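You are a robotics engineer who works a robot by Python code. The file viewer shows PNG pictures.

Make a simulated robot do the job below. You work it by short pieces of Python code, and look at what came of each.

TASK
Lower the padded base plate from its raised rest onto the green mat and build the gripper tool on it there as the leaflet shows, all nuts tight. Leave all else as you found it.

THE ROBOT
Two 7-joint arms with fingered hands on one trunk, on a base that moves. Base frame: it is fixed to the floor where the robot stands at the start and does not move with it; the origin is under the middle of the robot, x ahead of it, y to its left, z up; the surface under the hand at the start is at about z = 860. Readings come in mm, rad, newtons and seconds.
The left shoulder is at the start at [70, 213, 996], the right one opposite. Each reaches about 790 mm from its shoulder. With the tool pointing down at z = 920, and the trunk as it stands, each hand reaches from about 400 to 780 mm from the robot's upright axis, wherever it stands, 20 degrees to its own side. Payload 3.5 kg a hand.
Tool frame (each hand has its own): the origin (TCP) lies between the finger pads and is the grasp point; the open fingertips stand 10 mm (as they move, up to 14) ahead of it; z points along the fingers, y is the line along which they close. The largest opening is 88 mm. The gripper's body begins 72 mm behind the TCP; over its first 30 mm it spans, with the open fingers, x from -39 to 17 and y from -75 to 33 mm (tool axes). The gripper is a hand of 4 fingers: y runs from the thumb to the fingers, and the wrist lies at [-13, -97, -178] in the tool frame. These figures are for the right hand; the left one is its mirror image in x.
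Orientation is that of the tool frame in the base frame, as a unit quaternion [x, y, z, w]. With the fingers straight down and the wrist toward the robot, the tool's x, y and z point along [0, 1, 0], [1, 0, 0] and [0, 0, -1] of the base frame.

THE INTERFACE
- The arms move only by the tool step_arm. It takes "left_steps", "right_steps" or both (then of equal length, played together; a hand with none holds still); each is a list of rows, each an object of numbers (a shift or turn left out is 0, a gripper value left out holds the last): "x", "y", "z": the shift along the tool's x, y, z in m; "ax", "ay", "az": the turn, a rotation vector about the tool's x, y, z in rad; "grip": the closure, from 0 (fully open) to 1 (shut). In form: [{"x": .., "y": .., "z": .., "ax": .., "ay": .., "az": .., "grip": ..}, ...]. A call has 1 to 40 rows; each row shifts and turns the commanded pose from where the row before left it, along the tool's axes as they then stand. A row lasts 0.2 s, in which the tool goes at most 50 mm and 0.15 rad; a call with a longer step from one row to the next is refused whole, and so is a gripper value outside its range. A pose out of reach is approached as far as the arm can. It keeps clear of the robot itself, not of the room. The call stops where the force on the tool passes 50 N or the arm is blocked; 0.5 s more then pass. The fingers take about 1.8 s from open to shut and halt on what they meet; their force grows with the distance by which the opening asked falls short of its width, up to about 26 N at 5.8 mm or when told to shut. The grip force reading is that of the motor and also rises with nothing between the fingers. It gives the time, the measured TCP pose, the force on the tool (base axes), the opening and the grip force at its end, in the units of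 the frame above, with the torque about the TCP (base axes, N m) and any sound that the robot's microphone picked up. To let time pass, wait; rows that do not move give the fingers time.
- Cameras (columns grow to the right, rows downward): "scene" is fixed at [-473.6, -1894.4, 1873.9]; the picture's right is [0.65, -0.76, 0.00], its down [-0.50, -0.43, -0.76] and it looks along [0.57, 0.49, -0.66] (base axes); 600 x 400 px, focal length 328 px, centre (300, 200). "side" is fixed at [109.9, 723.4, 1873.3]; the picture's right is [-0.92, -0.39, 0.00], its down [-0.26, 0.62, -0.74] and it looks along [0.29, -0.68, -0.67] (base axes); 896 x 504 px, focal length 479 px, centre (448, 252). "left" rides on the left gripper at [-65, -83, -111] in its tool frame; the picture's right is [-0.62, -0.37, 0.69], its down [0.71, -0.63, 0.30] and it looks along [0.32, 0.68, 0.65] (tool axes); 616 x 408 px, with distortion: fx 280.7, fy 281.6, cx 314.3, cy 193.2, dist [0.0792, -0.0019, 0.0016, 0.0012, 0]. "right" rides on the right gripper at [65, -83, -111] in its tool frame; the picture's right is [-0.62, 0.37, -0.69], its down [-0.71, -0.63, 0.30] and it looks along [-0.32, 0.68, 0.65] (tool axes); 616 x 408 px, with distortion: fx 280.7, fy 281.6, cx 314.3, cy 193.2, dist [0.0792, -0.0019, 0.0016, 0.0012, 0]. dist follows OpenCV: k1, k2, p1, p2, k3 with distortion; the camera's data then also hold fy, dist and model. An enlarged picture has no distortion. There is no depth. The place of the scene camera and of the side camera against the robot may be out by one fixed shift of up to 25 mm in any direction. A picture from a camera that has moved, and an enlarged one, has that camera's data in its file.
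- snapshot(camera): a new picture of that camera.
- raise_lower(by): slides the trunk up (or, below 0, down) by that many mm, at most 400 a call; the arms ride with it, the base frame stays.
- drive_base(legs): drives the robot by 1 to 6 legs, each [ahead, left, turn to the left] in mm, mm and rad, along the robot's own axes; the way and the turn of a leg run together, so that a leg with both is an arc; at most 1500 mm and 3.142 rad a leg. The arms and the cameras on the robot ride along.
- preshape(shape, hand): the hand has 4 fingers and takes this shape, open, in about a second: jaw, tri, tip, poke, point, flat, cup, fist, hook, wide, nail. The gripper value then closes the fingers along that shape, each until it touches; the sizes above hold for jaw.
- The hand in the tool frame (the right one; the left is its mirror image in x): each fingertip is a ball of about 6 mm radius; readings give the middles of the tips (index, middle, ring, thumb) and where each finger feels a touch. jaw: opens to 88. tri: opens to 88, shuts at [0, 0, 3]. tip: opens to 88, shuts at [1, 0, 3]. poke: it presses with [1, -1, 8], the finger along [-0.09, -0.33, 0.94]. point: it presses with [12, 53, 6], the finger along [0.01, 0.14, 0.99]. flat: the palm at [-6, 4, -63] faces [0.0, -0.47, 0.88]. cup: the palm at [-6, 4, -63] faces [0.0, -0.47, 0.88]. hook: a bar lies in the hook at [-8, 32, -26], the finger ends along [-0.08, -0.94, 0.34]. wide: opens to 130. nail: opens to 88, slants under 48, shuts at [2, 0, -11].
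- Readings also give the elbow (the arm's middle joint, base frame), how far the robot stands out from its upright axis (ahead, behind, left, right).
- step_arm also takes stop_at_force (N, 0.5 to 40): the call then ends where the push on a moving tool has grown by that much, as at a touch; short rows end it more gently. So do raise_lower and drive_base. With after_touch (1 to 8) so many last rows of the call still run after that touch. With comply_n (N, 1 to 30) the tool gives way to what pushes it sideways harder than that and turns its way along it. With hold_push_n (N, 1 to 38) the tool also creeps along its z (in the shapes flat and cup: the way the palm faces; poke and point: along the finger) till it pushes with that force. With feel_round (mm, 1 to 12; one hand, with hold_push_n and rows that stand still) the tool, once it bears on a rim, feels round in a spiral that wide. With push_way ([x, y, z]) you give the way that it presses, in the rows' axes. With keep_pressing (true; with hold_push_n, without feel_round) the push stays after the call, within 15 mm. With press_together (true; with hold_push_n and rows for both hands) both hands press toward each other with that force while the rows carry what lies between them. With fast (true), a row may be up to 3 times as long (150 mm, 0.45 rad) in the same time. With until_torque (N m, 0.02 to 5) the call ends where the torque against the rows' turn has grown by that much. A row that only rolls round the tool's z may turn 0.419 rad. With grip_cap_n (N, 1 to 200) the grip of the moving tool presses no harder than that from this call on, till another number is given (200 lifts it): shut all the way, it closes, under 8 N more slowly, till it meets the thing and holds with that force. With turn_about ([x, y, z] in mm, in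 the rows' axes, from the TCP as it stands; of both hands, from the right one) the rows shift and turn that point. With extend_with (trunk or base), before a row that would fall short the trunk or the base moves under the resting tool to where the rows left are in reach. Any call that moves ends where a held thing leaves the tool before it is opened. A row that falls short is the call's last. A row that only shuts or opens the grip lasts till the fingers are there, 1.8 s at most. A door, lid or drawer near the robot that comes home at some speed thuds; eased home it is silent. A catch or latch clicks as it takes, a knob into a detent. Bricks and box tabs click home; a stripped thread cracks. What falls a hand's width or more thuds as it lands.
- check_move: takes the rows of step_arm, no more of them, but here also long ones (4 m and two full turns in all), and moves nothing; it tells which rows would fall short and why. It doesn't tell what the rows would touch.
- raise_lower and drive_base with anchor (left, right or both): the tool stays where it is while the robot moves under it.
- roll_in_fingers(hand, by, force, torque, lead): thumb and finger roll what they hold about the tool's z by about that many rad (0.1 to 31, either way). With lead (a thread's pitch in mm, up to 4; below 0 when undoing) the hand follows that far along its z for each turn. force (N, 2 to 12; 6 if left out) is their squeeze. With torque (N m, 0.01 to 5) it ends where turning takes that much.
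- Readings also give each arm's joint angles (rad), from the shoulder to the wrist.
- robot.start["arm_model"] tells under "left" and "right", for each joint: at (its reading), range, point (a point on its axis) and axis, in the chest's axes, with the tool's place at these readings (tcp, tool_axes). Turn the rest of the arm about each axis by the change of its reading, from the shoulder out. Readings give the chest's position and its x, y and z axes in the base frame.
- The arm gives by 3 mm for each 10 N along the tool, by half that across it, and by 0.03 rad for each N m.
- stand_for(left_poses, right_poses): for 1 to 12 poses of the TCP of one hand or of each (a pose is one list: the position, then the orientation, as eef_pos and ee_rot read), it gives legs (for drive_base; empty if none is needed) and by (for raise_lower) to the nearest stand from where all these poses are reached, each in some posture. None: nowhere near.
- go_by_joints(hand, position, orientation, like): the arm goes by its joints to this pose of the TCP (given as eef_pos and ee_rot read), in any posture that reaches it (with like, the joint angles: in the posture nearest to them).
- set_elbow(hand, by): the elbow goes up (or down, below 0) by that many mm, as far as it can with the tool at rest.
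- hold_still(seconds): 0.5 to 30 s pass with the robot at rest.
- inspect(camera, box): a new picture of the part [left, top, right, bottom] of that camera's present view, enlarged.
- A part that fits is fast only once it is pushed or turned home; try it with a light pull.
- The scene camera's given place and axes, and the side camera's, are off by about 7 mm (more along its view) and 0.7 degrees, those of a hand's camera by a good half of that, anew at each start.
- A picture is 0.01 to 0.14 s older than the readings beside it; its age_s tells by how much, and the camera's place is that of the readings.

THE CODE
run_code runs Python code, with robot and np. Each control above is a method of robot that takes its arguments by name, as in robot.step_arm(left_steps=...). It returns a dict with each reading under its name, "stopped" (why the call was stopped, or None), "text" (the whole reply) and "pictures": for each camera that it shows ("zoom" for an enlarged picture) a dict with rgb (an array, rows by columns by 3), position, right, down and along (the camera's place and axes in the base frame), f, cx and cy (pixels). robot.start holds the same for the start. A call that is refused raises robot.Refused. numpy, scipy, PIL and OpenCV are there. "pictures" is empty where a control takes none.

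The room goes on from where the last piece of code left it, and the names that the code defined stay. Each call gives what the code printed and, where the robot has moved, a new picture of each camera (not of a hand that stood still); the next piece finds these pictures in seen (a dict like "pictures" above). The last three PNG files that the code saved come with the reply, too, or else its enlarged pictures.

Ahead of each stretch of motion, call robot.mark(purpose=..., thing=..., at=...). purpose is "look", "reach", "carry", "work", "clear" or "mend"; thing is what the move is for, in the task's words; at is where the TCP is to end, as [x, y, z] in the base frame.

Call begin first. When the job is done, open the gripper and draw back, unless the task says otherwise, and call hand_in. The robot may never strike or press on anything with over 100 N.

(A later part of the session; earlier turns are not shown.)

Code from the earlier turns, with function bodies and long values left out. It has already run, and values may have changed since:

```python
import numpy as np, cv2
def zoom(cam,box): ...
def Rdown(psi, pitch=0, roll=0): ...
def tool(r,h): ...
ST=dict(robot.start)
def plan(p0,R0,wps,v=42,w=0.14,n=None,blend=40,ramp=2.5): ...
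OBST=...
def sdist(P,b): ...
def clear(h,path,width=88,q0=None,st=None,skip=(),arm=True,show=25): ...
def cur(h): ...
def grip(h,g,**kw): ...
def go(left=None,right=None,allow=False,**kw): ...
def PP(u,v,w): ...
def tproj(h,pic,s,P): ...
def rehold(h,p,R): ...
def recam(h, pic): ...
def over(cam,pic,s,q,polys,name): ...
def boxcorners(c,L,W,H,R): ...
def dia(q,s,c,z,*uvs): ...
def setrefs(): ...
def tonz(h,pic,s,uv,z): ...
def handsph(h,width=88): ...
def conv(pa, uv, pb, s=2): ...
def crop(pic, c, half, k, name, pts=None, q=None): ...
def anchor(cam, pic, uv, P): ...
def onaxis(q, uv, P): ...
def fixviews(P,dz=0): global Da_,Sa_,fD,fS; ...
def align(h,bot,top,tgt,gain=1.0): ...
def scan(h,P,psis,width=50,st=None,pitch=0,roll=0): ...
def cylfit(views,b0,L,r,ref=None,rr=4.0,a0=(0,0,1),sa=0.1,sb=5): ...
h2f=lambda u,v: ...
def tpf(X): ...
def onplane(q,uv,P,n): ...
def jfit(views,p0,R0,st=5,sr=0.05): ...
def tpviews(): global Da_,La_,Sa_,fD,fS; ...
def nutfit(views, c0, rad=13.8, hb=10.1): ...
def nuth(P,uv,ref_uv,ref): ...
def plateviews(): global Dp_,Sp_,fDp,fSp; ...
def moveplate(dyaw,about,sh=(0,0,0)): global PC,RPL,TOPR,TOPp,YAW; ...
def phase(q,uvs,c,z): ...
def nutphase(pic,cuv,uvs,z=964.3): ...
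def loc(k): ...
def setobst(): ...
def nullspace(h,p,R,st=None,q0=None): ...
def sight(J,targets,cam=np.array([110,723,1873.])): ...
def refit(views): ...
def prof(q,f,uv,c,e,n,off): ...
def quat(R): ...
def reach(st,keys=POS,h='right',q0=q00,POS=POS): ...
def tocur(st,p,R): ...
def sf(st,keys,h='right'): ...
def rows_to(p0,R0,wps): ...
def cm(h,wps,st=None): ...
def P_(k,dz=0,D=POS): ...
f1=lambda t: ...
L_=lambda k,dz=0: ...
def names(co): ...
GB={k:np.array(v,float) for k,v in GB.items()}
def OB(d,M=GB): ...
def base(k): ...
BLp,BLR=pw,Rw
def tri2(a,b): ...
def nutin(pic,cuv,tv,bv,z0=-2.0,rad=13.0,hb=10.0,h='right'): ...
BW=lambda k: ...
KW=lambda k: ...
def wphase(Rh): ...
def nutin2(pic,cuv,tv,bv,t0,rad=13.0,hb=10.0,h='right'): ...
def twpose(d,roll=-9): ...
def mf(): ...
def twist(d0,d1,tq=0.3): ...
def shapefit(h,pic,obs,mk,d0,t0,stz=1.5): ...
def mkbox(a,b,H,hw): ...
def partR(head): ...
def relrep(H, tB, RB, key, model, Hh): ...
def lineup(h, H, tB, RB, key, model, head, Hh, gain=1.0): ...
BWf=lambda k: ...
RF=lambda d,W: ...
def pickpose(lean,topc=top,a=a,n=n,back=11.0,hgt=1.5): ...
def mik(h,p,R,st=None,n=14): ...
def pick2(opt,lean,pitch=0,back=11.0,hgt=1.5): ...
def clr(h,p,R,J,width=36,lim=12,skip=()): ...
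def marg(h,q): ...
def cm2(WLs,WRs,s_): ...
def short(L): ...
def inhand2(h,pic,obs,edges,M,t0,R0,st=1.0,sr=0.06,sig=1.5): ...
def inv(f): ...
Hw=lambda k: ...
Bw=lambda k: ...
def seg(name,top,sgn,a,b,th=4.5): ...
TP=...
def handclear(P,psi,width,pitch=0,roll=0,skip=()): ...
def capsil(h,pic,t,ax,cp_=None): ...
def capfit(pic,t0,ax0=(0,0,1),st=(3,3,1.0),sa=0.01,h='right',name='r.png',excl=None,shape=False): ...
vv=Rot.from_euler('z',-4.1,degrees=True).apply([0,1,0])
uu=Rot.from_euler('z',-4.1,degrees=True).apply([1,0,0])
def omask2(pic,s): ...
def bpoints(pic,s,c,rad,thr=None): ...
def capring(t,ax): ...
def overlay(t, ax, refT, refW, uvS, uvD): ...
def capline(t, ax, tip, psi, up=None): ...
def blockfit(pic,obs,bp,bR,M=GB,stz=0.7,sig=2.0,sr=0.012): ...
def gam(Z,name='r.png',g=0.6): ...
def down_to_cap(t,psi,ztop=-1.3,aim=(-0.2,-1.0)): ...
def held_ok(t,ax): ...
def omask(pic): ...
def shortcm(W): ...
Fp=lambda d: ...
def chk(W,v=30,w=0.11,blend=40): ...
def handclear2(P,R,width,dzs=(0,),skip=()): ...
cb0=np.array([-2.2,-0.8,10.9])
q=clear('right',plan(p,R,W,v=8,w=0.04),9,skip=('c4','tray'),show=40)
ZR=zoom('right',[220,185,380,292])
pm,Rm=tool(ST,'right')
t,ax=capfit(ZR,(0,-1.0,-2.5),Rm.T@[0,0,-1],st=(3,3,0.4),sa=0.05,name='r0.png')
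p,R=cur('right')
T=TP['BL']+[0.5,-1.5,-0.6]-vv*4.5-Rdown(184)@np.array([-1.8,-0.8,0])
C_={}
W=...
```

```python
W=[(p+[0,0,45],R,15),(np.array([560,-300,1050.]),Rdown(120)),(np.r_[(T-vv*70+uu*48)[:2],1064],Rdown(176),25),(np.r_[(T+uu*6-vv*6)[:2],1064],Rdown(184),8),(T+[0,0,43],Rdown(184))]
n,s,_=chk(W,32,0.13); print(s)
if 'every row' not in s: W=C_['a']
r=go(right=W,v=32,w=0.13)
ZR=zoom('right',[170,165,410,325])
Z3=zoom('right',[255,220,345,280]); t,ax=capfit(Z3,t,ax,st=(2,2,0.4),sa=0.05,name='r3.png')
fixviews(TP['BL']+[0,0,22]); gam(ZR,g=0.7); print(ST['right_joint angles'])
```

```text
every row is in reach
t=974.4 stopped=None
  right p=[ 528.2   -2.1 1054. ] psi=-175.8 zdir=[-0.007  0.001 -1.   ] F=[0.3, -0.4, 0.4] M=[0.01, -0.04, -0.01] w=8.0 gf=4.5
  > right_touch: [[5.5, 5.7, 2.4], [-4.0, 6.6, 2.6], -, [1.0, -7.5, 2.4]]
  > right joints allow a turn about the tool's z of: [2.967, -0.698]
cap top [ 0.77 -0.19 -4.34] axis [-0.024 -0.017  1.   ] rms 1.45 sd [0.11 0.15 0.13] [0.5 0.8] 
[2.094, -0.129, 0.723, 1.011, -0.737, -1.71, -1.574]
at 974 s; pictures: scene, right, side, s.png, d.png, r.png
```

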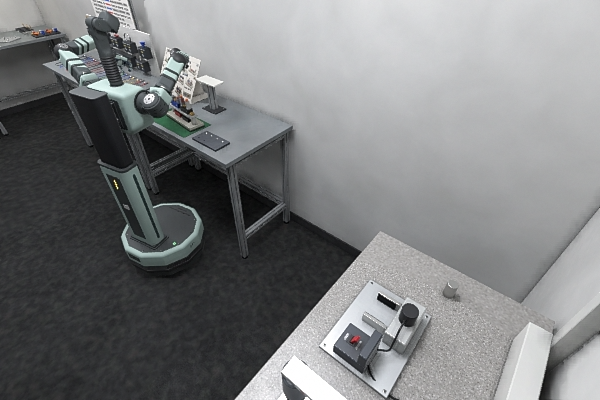

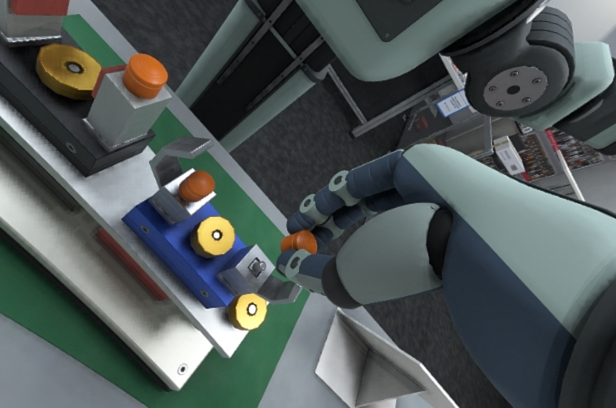

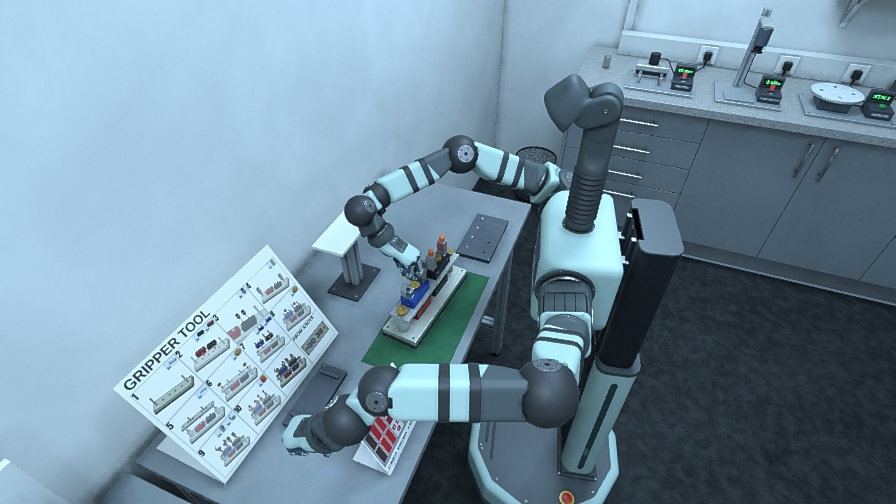

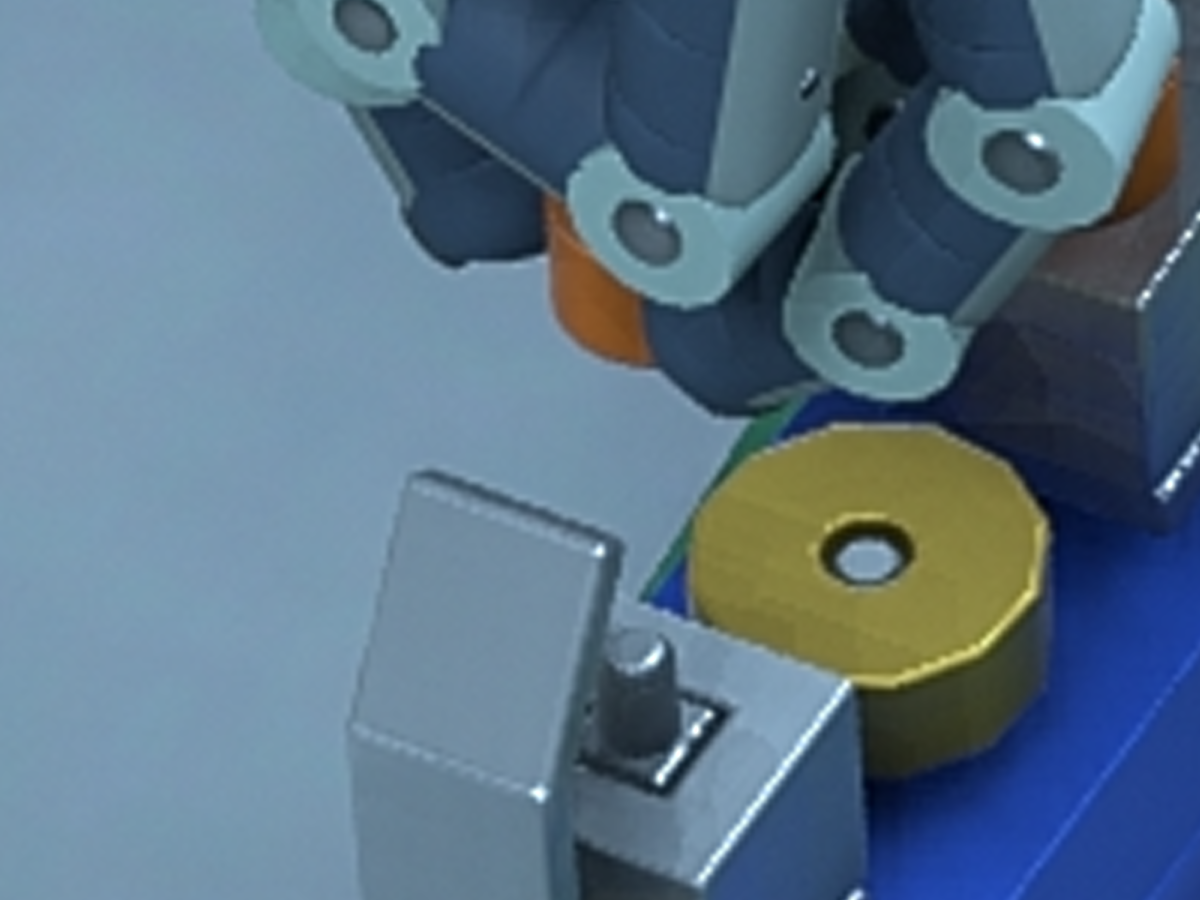

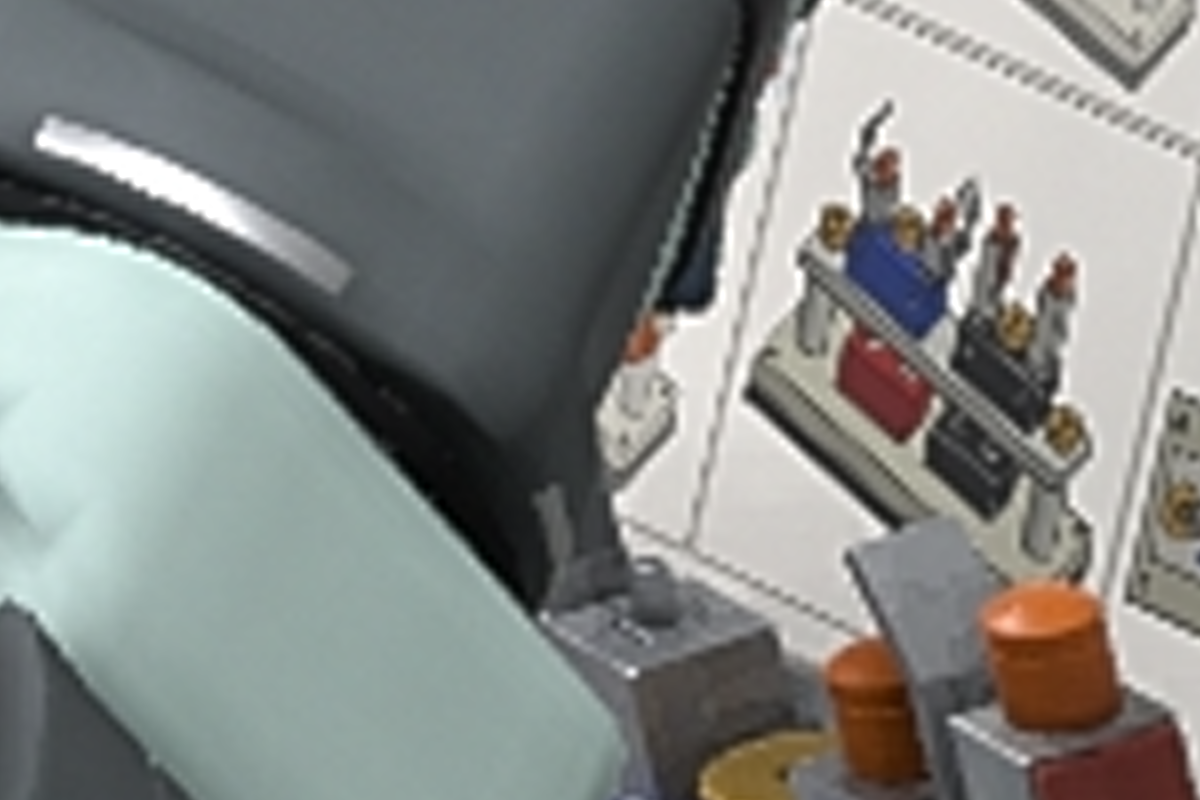

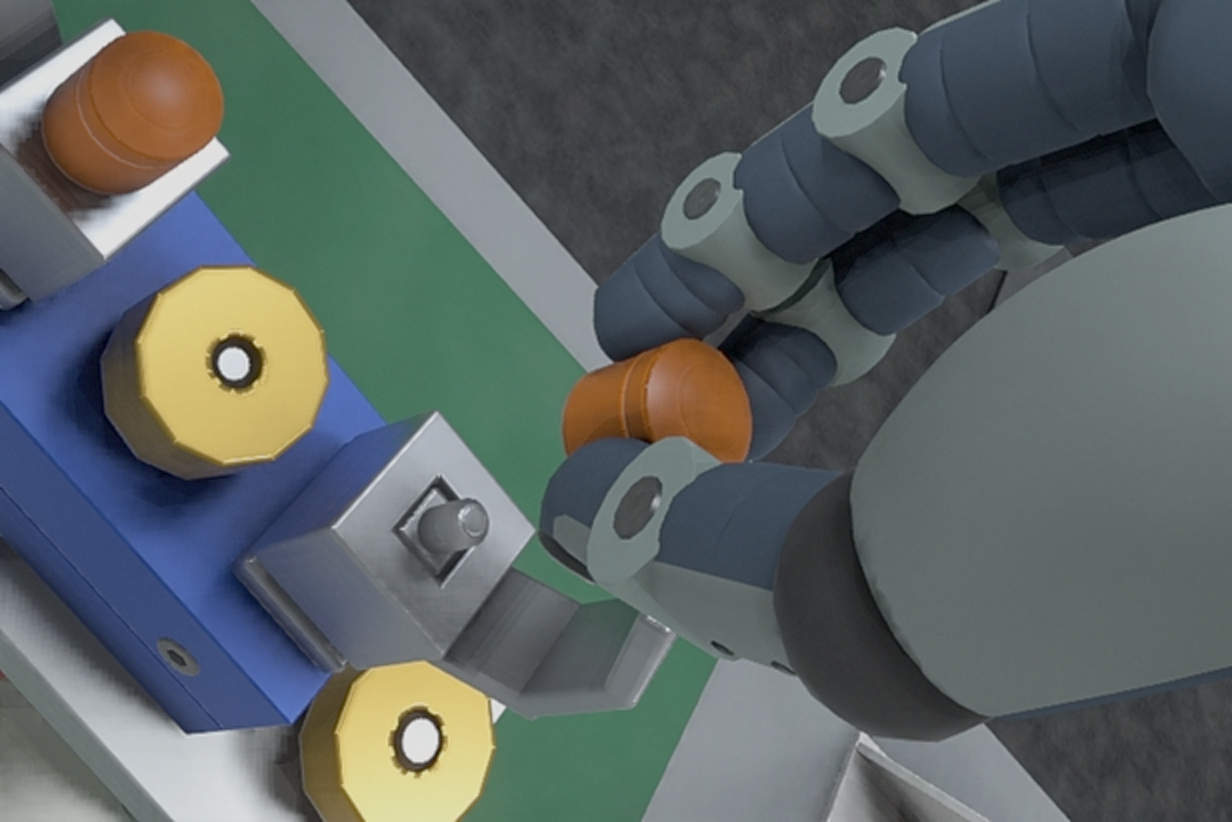

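```python
GB.update(scrFL=np.array([18.8,27.6,-12.4]),stud=np.array([0,0,12.5]),cLFR=np.array([10.6,20.5,23.8]),cLNR=np.array([-10.6,20.5,23.8]),cLNL=np.array([-10.6,41.7,23.8]),cLFL=np.array([10.6,41.7,23.8]))
pm,Rm=tool(ST,'right')
tB,RB=blockfit(ZR,dict(tFL=(291,723),bFL=(188,734),scrFL=(177,657),tipL=(472,521),stud=(233,363),cRNL=(230,153),cRFL=(103,259)),BLp-[0,0,0.6],BLR,stz=0.7)
tip=tB+RB@GB['tipL']; cb=t+ax*13.55
print('tip (tool)',tip.round(2),tproj('right',ZR,2,tip).round(0),'cap bottom',cb.round(2),'rel in block axes',(RB.T@(cb-tip)).round(2),'tip world',pm+Rm@tip)
overlay(t,ax,tip,pm+Rm@tip,(636,648),None)
t,ax=capfit(Z3,t,ax,st=(2,2,0.4),sa=0.05,name='r3.png')
```

```text
block shift (world) [-0.4 -1.3 -0.1] rot [ 0.5 -0.1  0.7] res px [ 1.  1. -1.  1. -0. -5.  4.  0.  0. -2.  1.  6. -4. -1.]
tip (tool) [-5.55 -1.69 41.57] [[476. 521.]] cap bottom [ 0.45 -0.42  9.2 ] rel in block axes [ 0.09 -6.13 32.37] tip world [ 529.18696939    3.60616999 1012.43328325]
cap top [ 0.88 -0.34 -4.51] axis [-0.027 -0.015  1.   ] rms 1.42 sd [0.12 0.16 0.14] [0.5 0.8]
at 974 s; pictures: so.png, r3.png
```

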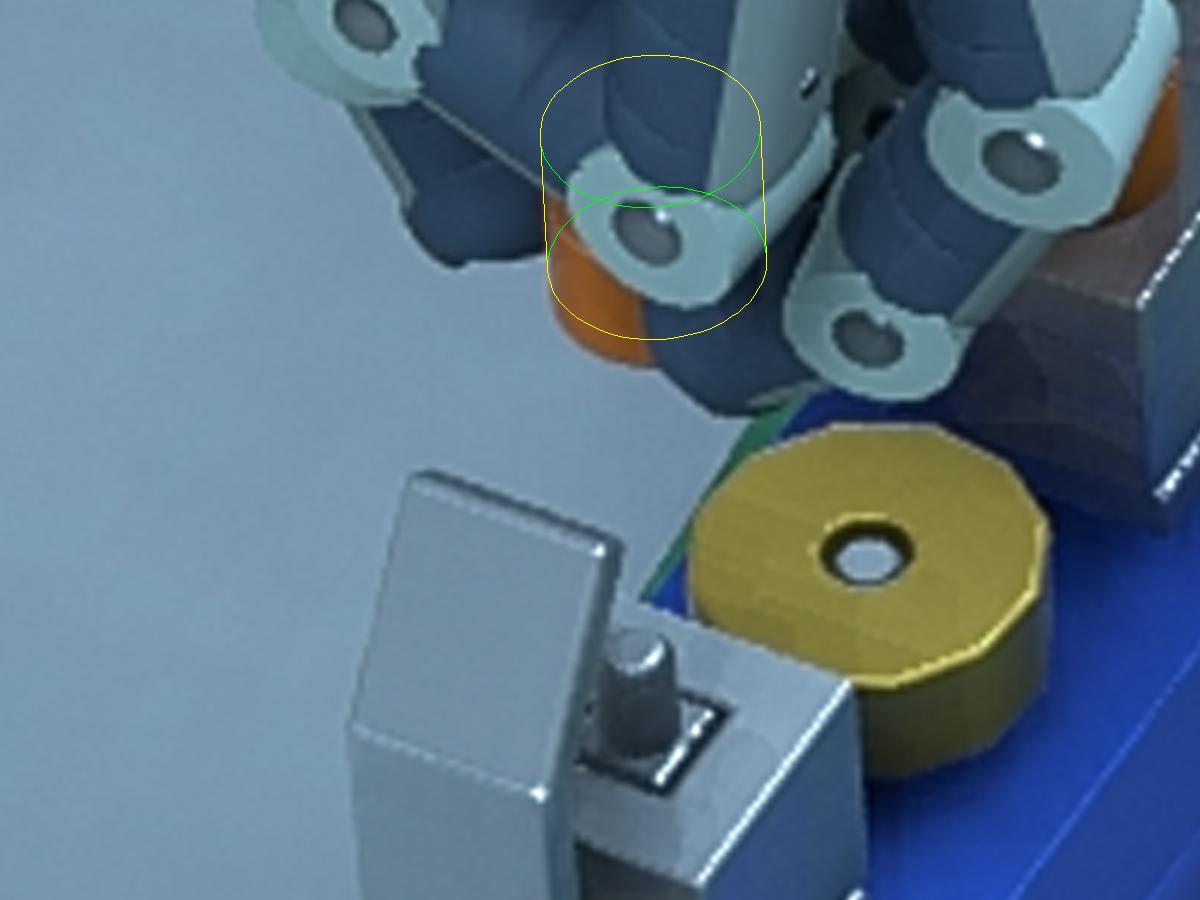

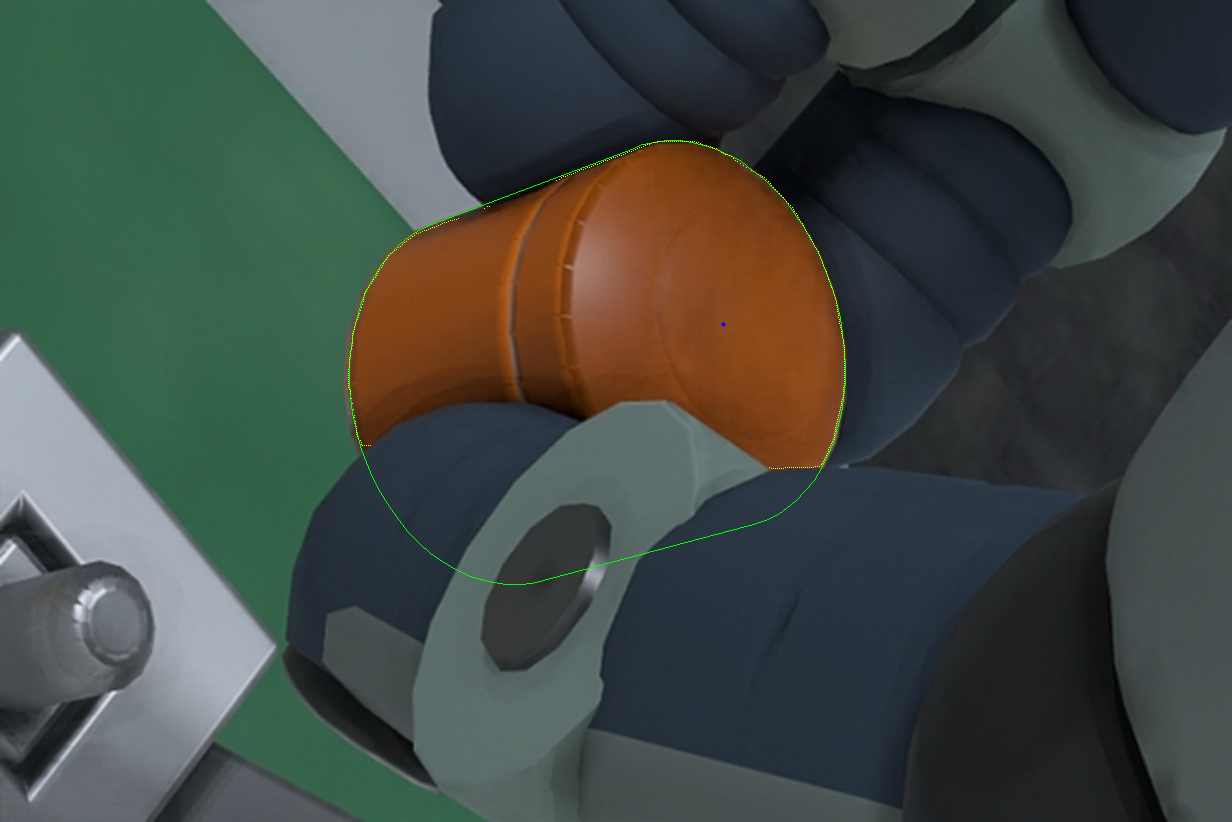

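```python
t=np.array([0.1,0.55,-3.1]); ax=np.array([-0.022,-0.012,1.]); ax/=np.linalg.norm(ax); cb=t+ax*13.55
tip=cb-RB@np.array([-0.65,-5.5,31.0])
F=capline(t,ax,tip,184)
p,R=cur('right'); W=[F(16,0,-4.5),F(3.5,0,-0.3)]
off=np.array(TP['BL'])-(p+tool(ST,'right')[1]@tip)
pa=[(a[0]+off,a[1]) for a in plan(p,R,W+[F(-5)],v=2,blend=5)]; clear('right',pa,9,skip=('BtipL',),show=12)
r=go(right=W,v=4.5,blend=5,stop_at_force=2.2,allow=True)
ZR=zoom('right',[170,165,410,325])
Z3=zoom('right',[255,220,345,280]); t,ax=capfit(Z3,t,ax,st=(2,2,0.12),sa=0.03,name='r3.png')
fixviews(TP['BL']+[0,0,8]); gam(ZR,g=0.7); pass
```

```text
right ikerr 0.1 {'hkL': (5, 'tip', 20), 'BLa1': (8, 'tip', 20), 'BLa2': (8, 'tip', 17), 'BLa3': (3, 'curl', 20)}
t=976.5 stopped=None
  right p=[ 529.2    1.8 1025.8] psi=-175.9 zdir=[-0.018 -0.022 -1.   ] F=[0.1, 0.2, 0.1] M=[-0.02, 0.02, -0.03] w=7.8 gf=4.5
  > right_touch: [[5.4, 5.3, 1.9], [-3.8, 5.5, 2.2], -, [1.9, -7.1, 2.1]]
  > right joints allow a turn about the tool's z of: [2.793, -0.524]
cap top [ 0.3   0.41 -3.57] axis [-0.021 -0.004  1.   ] rms 1.87 sd [0.1  0.12 0.09] [0.6 0.7]
at 977 s; pictures: scene, right, side, s.png, d.png, r.png
```

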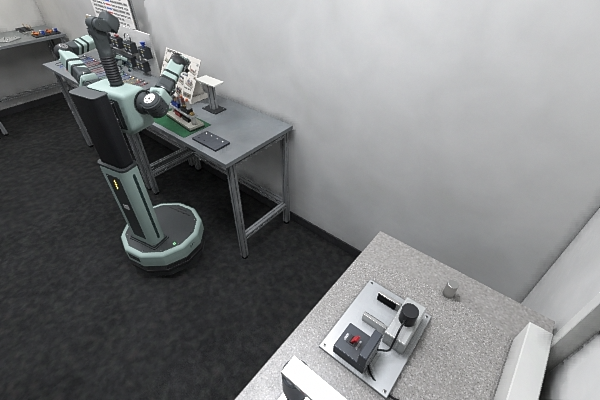

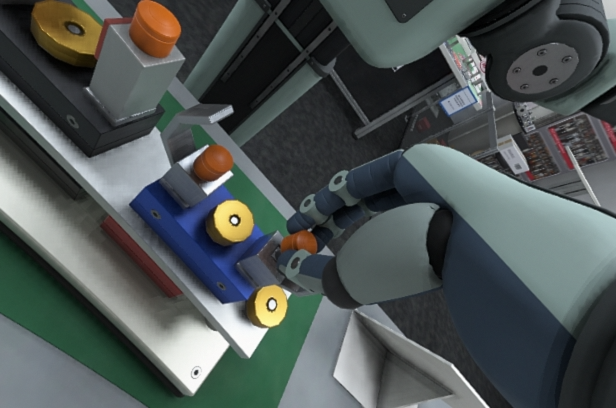

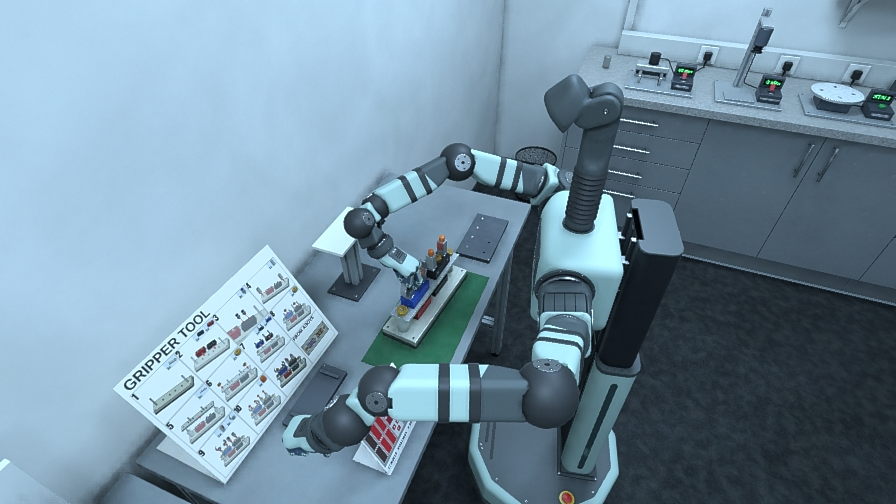

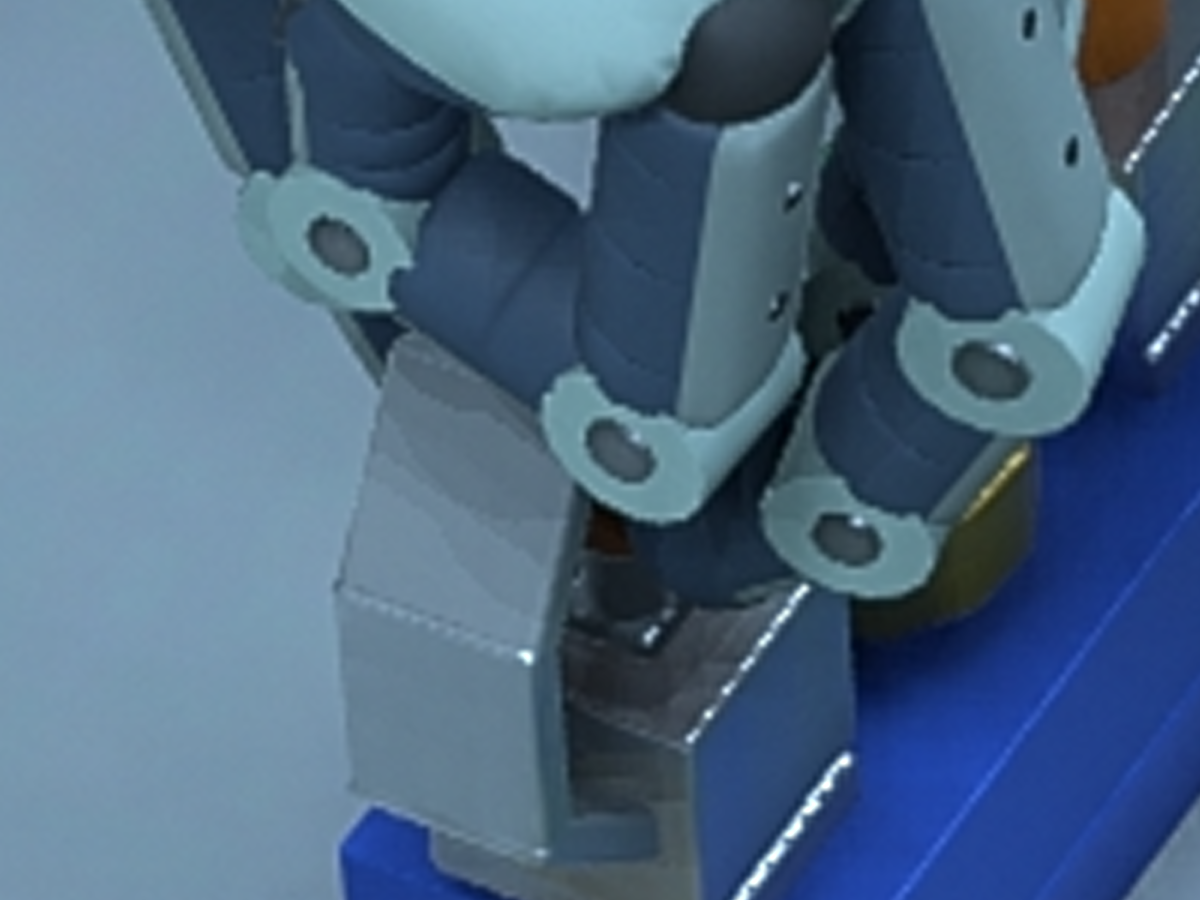

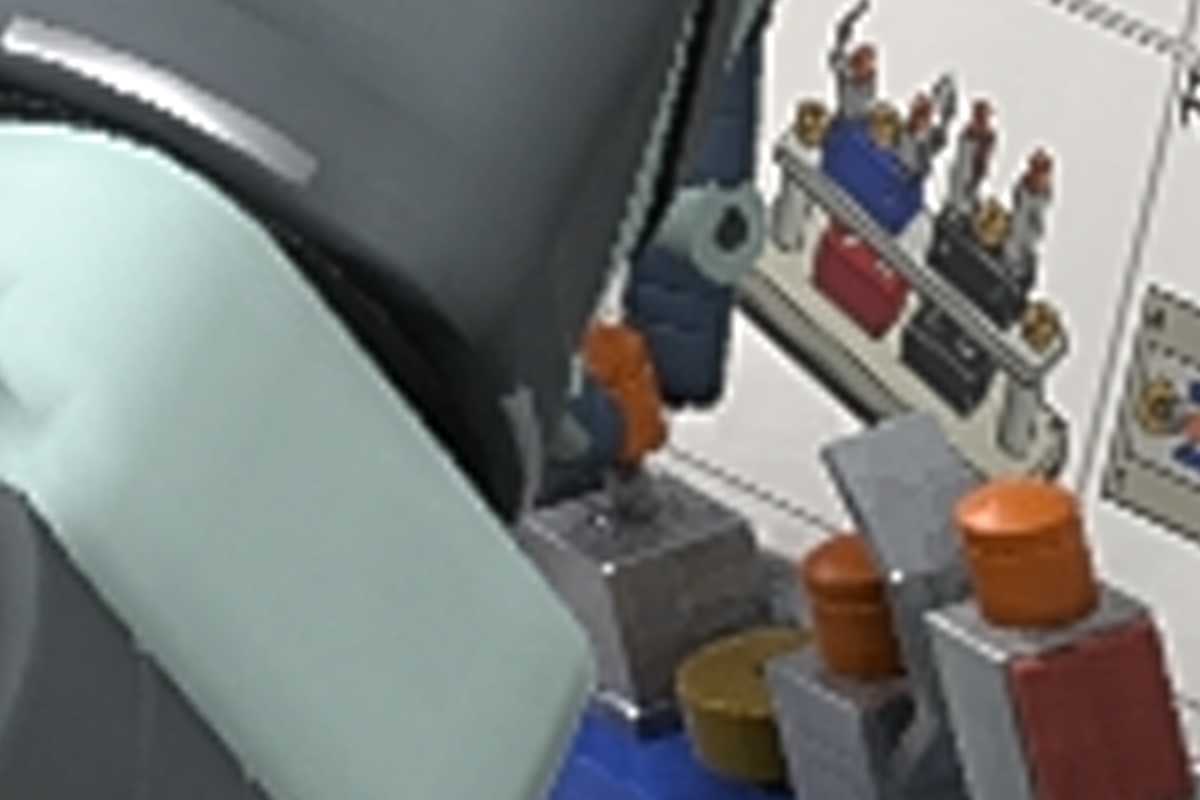

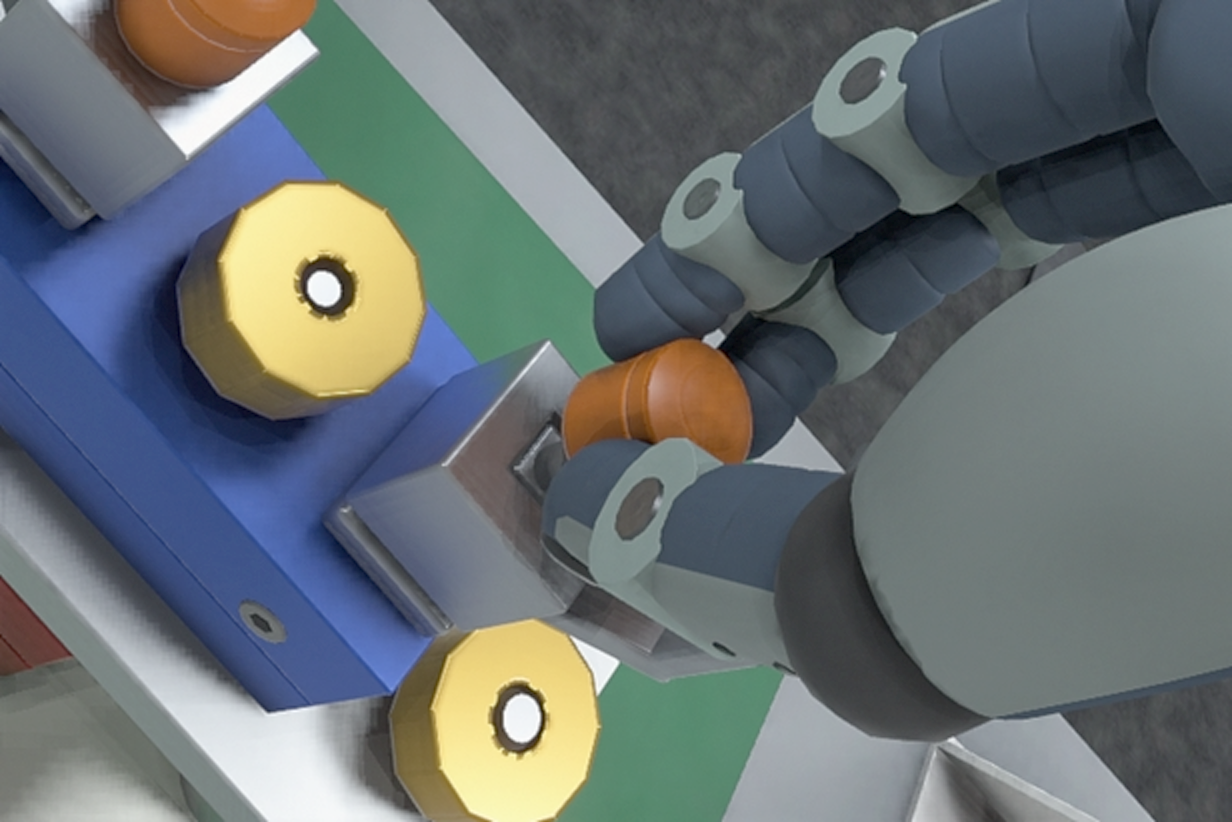

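```python
pm,Rm=tool(ST,'right')
tB,RB=blockfit(ZR,dict(tFL=(392,694),bFL=(269,712),scrFL=(261,621),stud=(325,288),cRNL=(319,53),cRFL=(186,158),cLFR=(444,466),cLNR=(548,339),cLFL=(566,612)),BLp-[0,0,0.6],BLR,stz=0.5)
tip=tB+RB@GB['tipL']; cb=t+ax*13.55
print('tip (tool)',tip.round(2),tproj('right',ZR,2,tip).round(0),'cap bottom',cb.round(2),'rel in block axes',(RB.T@(cb-tip)).round(2),'tip world',pm+Rm@tip)
print('shoulder corner',tproj('right',ZR,2,tB+RB@np.array([4,27.1,24.4])).round(0),tproj('right',ZR,2,tB+RB@np.array([-4,27.1,24.4])).round(0))
overlay(t,ax,tip,pm+Rm@tip,(623,505),(626,465))
```

```text
block shift (world) [ 0.8 -2.3  0.6] rot [1.  0.6 0. ] res px [ 4. -1. -1.  2.  1. -3.  0. -3.  2.  3. -2.  0. -2.  0. -0.  2. -2. -1.]
tip (tool) [-1.47 -0.93 12.98] [[606. 456.]] cap bottom [0.02 0.35 9.98] rel in block axes [-0.97 -1.61  3.06] tip world [ 529.79225777    3.04743859 1012.77566162]
shoulder corner [[518. 469.]] [[556. 420.]]
at 977 s; pictures: so.png, do.png
```

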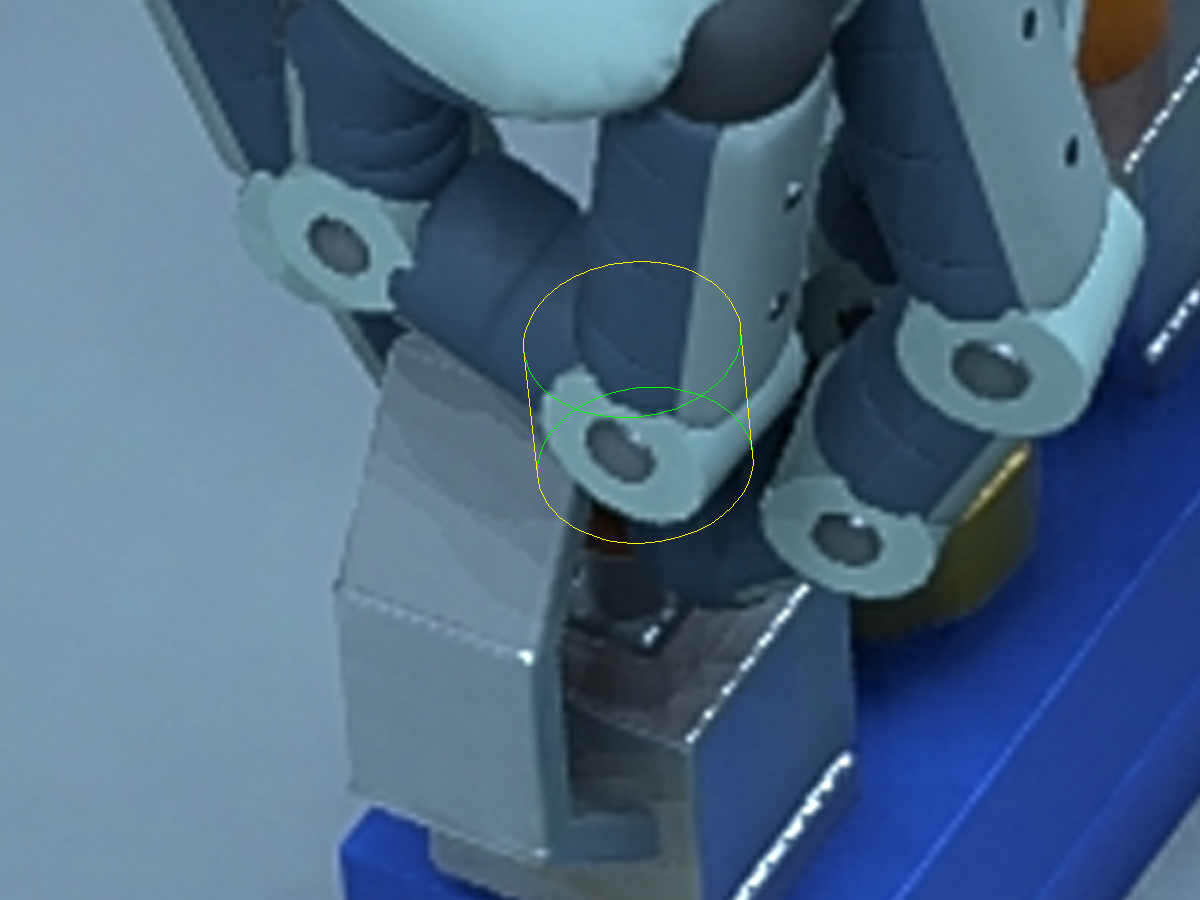

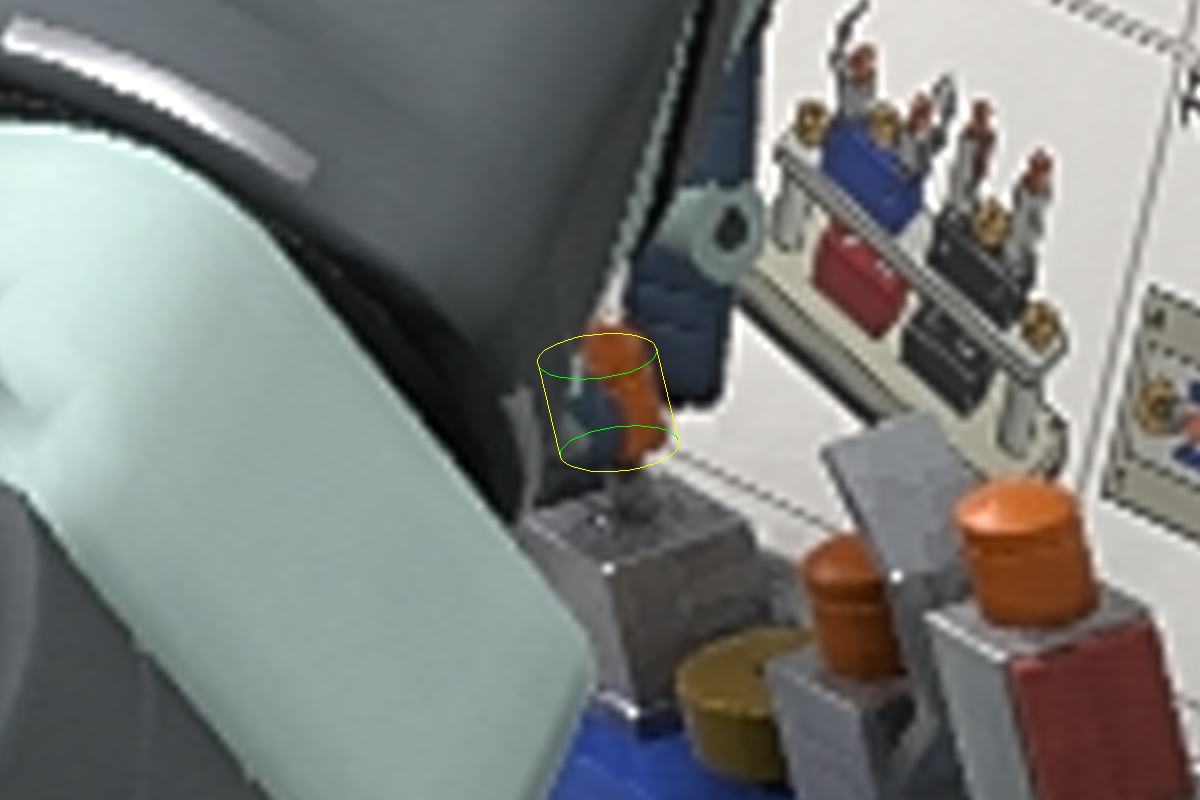

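```python
p,R=cur('right')
r=go(right=[(p+uu*1.05+vv*1.0-[0,0,0.8],R)],v=1.5,stop_at_force=2.5,allow=True)
ZR=zoom('right',[170,165,410,325])
Z3=zoom('right',[255,220,345,280]); t,ax=capfit(Z3,t,ax,st=(2,2,0.1),sa=0.03,name='r3.png')
fixviews(TP['BL']+[0,0,8]); gam(ZR,g=0.7); pass
```

```text
t=977.3 stopped=None
  right p=[ 530.1    2.  1024.8] psi=-175.8 zdir=[-0.019 -0.023 -1.   ] F=[-0.2, 0.5, 0.6] M=[0.0, -0.01, 0.02] w=7.8 gf=4.5
  > right_touch: [[4.6, 5.5, 1.9], [-3.3, 5.6, 1.9], -, [1.4, -7.3, 1.6]]
  > right joints allow a turn about the tool's z of: [2.793, -0.524]
cap top [ 0.42  0.25 -3.77] axis [-0.024 -0.006  1.   ] rms 1.66 sd [0.09 0.12 0.08] [0.5 0.7]
at 977 s; pictures: scene, side, s.png, d.png, r.png
```

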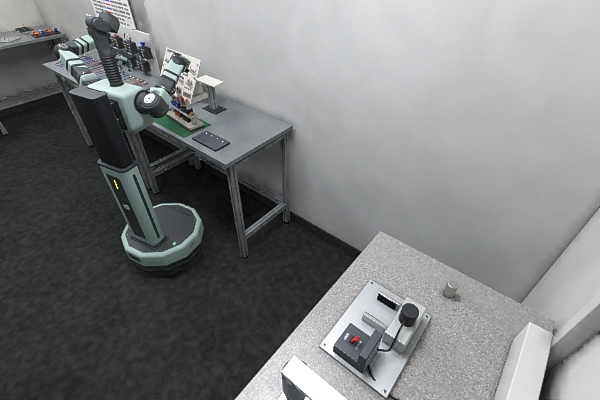

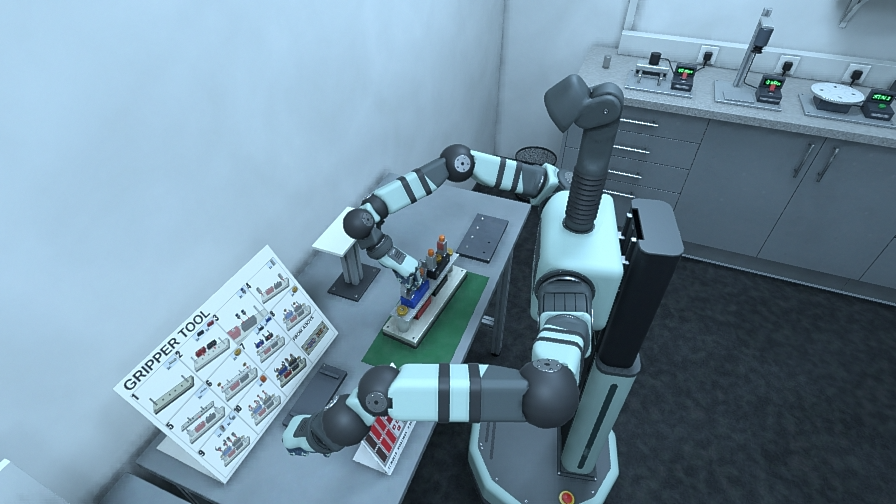

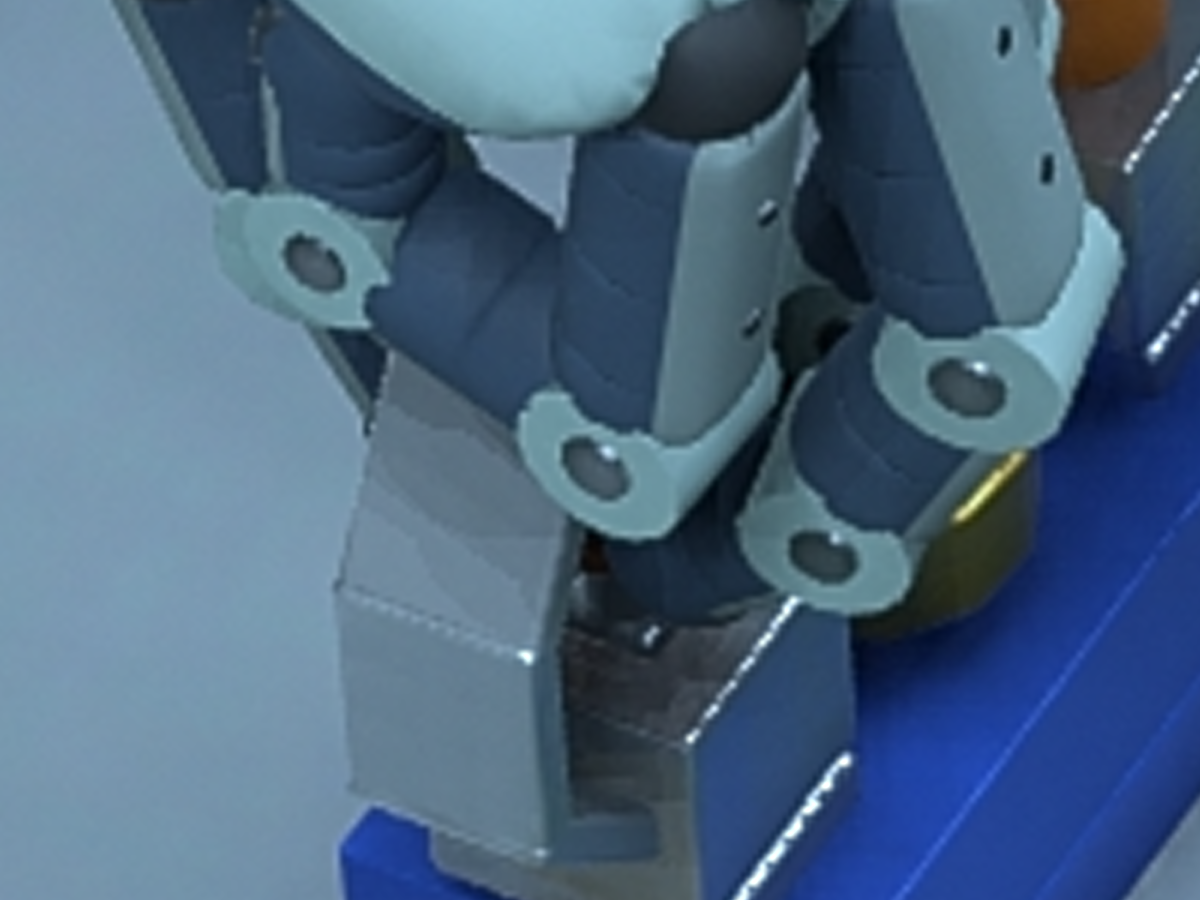

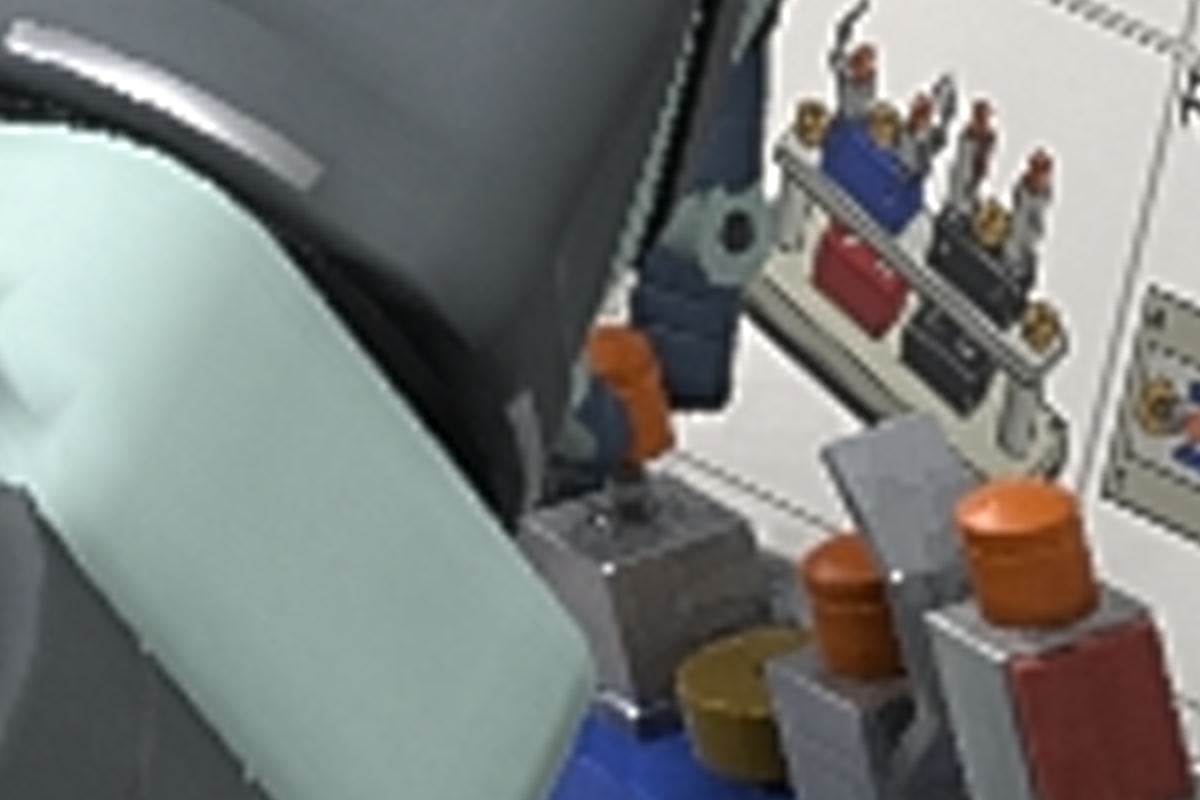

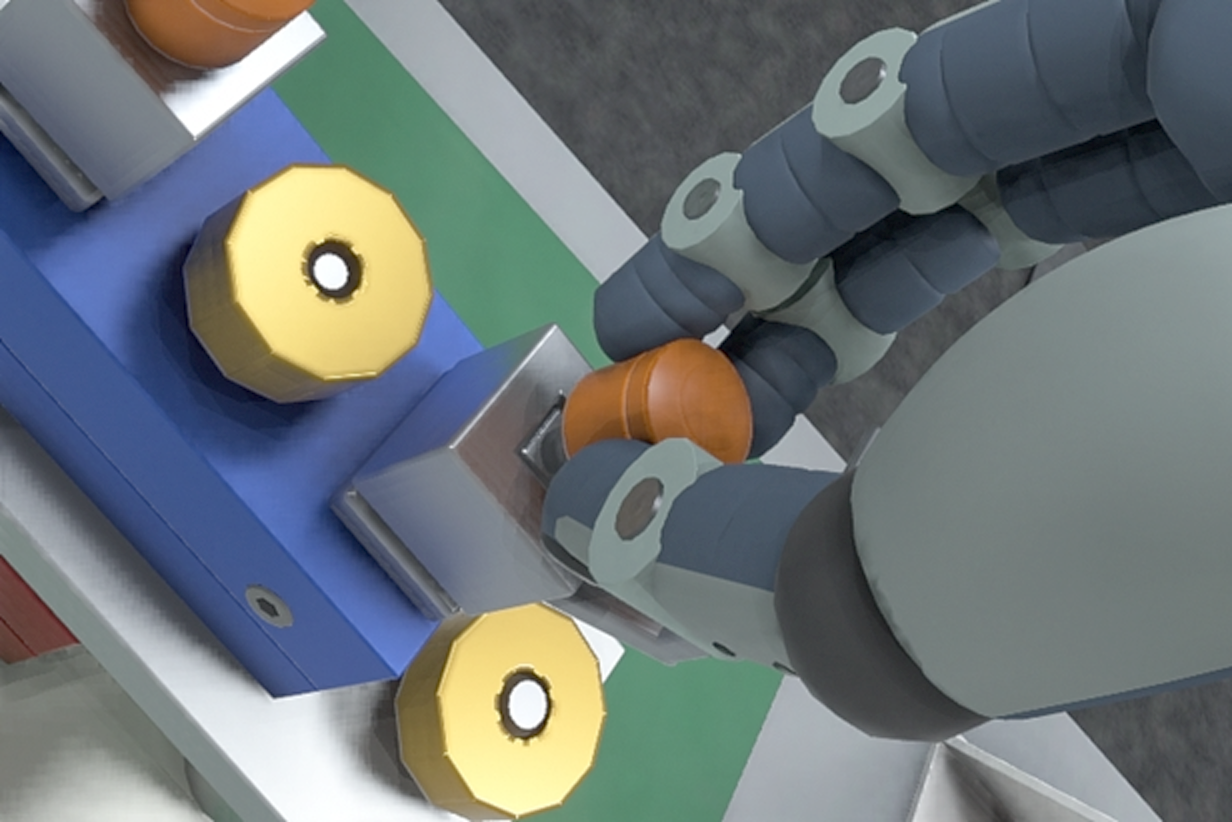

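```python
p,R=cur('right'); z0=ST['right_eef_pos'][2]
pc=p+vv*0.15
robot.mark(purpose='work',thing='push the last orange cap onto the post',at=[float(x) for x in pc-[0,0,7]])
r=go(right=[(pc-[0,0,6.8],R)],v=1.3,stop_at_force=3.2,allow=True)
print('went down',z0-ST['right_eef_pos'][2],ST['right_fingertips'])
ZR=zoom('right',[170,165,410,325]); fixviews(TP['BL']+[0,0,8]); gam(ZR,g=0.7); pass
```

```text
t=979.1 stopped=None
  right p=[ 531.2    2.7 1018.6] psi=-175.8 zdir=[-0.019 -0.023 -1.   ] F=[0.5, -0.5, 0.0] M=[0.01, 0.01, -0.01] w=7.6 gf=4.8
  > right_touch: [[4.7, 4.8, 3.4], [-4.8, 4.7, 5.4], -, [1.0, -7.0, 2.4]]
  > right joints allow a turn about the tool's z of: [2.618, -0.524]
went down 6.199999999999932 [[8.1, 7.6, 2.9], [-8.0, 8.1, 3.5], [-22.1, -4.2, -53.3], [1.6, -9.6, 2.1]]
at 979 s; pictures: scene, right, side, s.png, d.png, r.png
```

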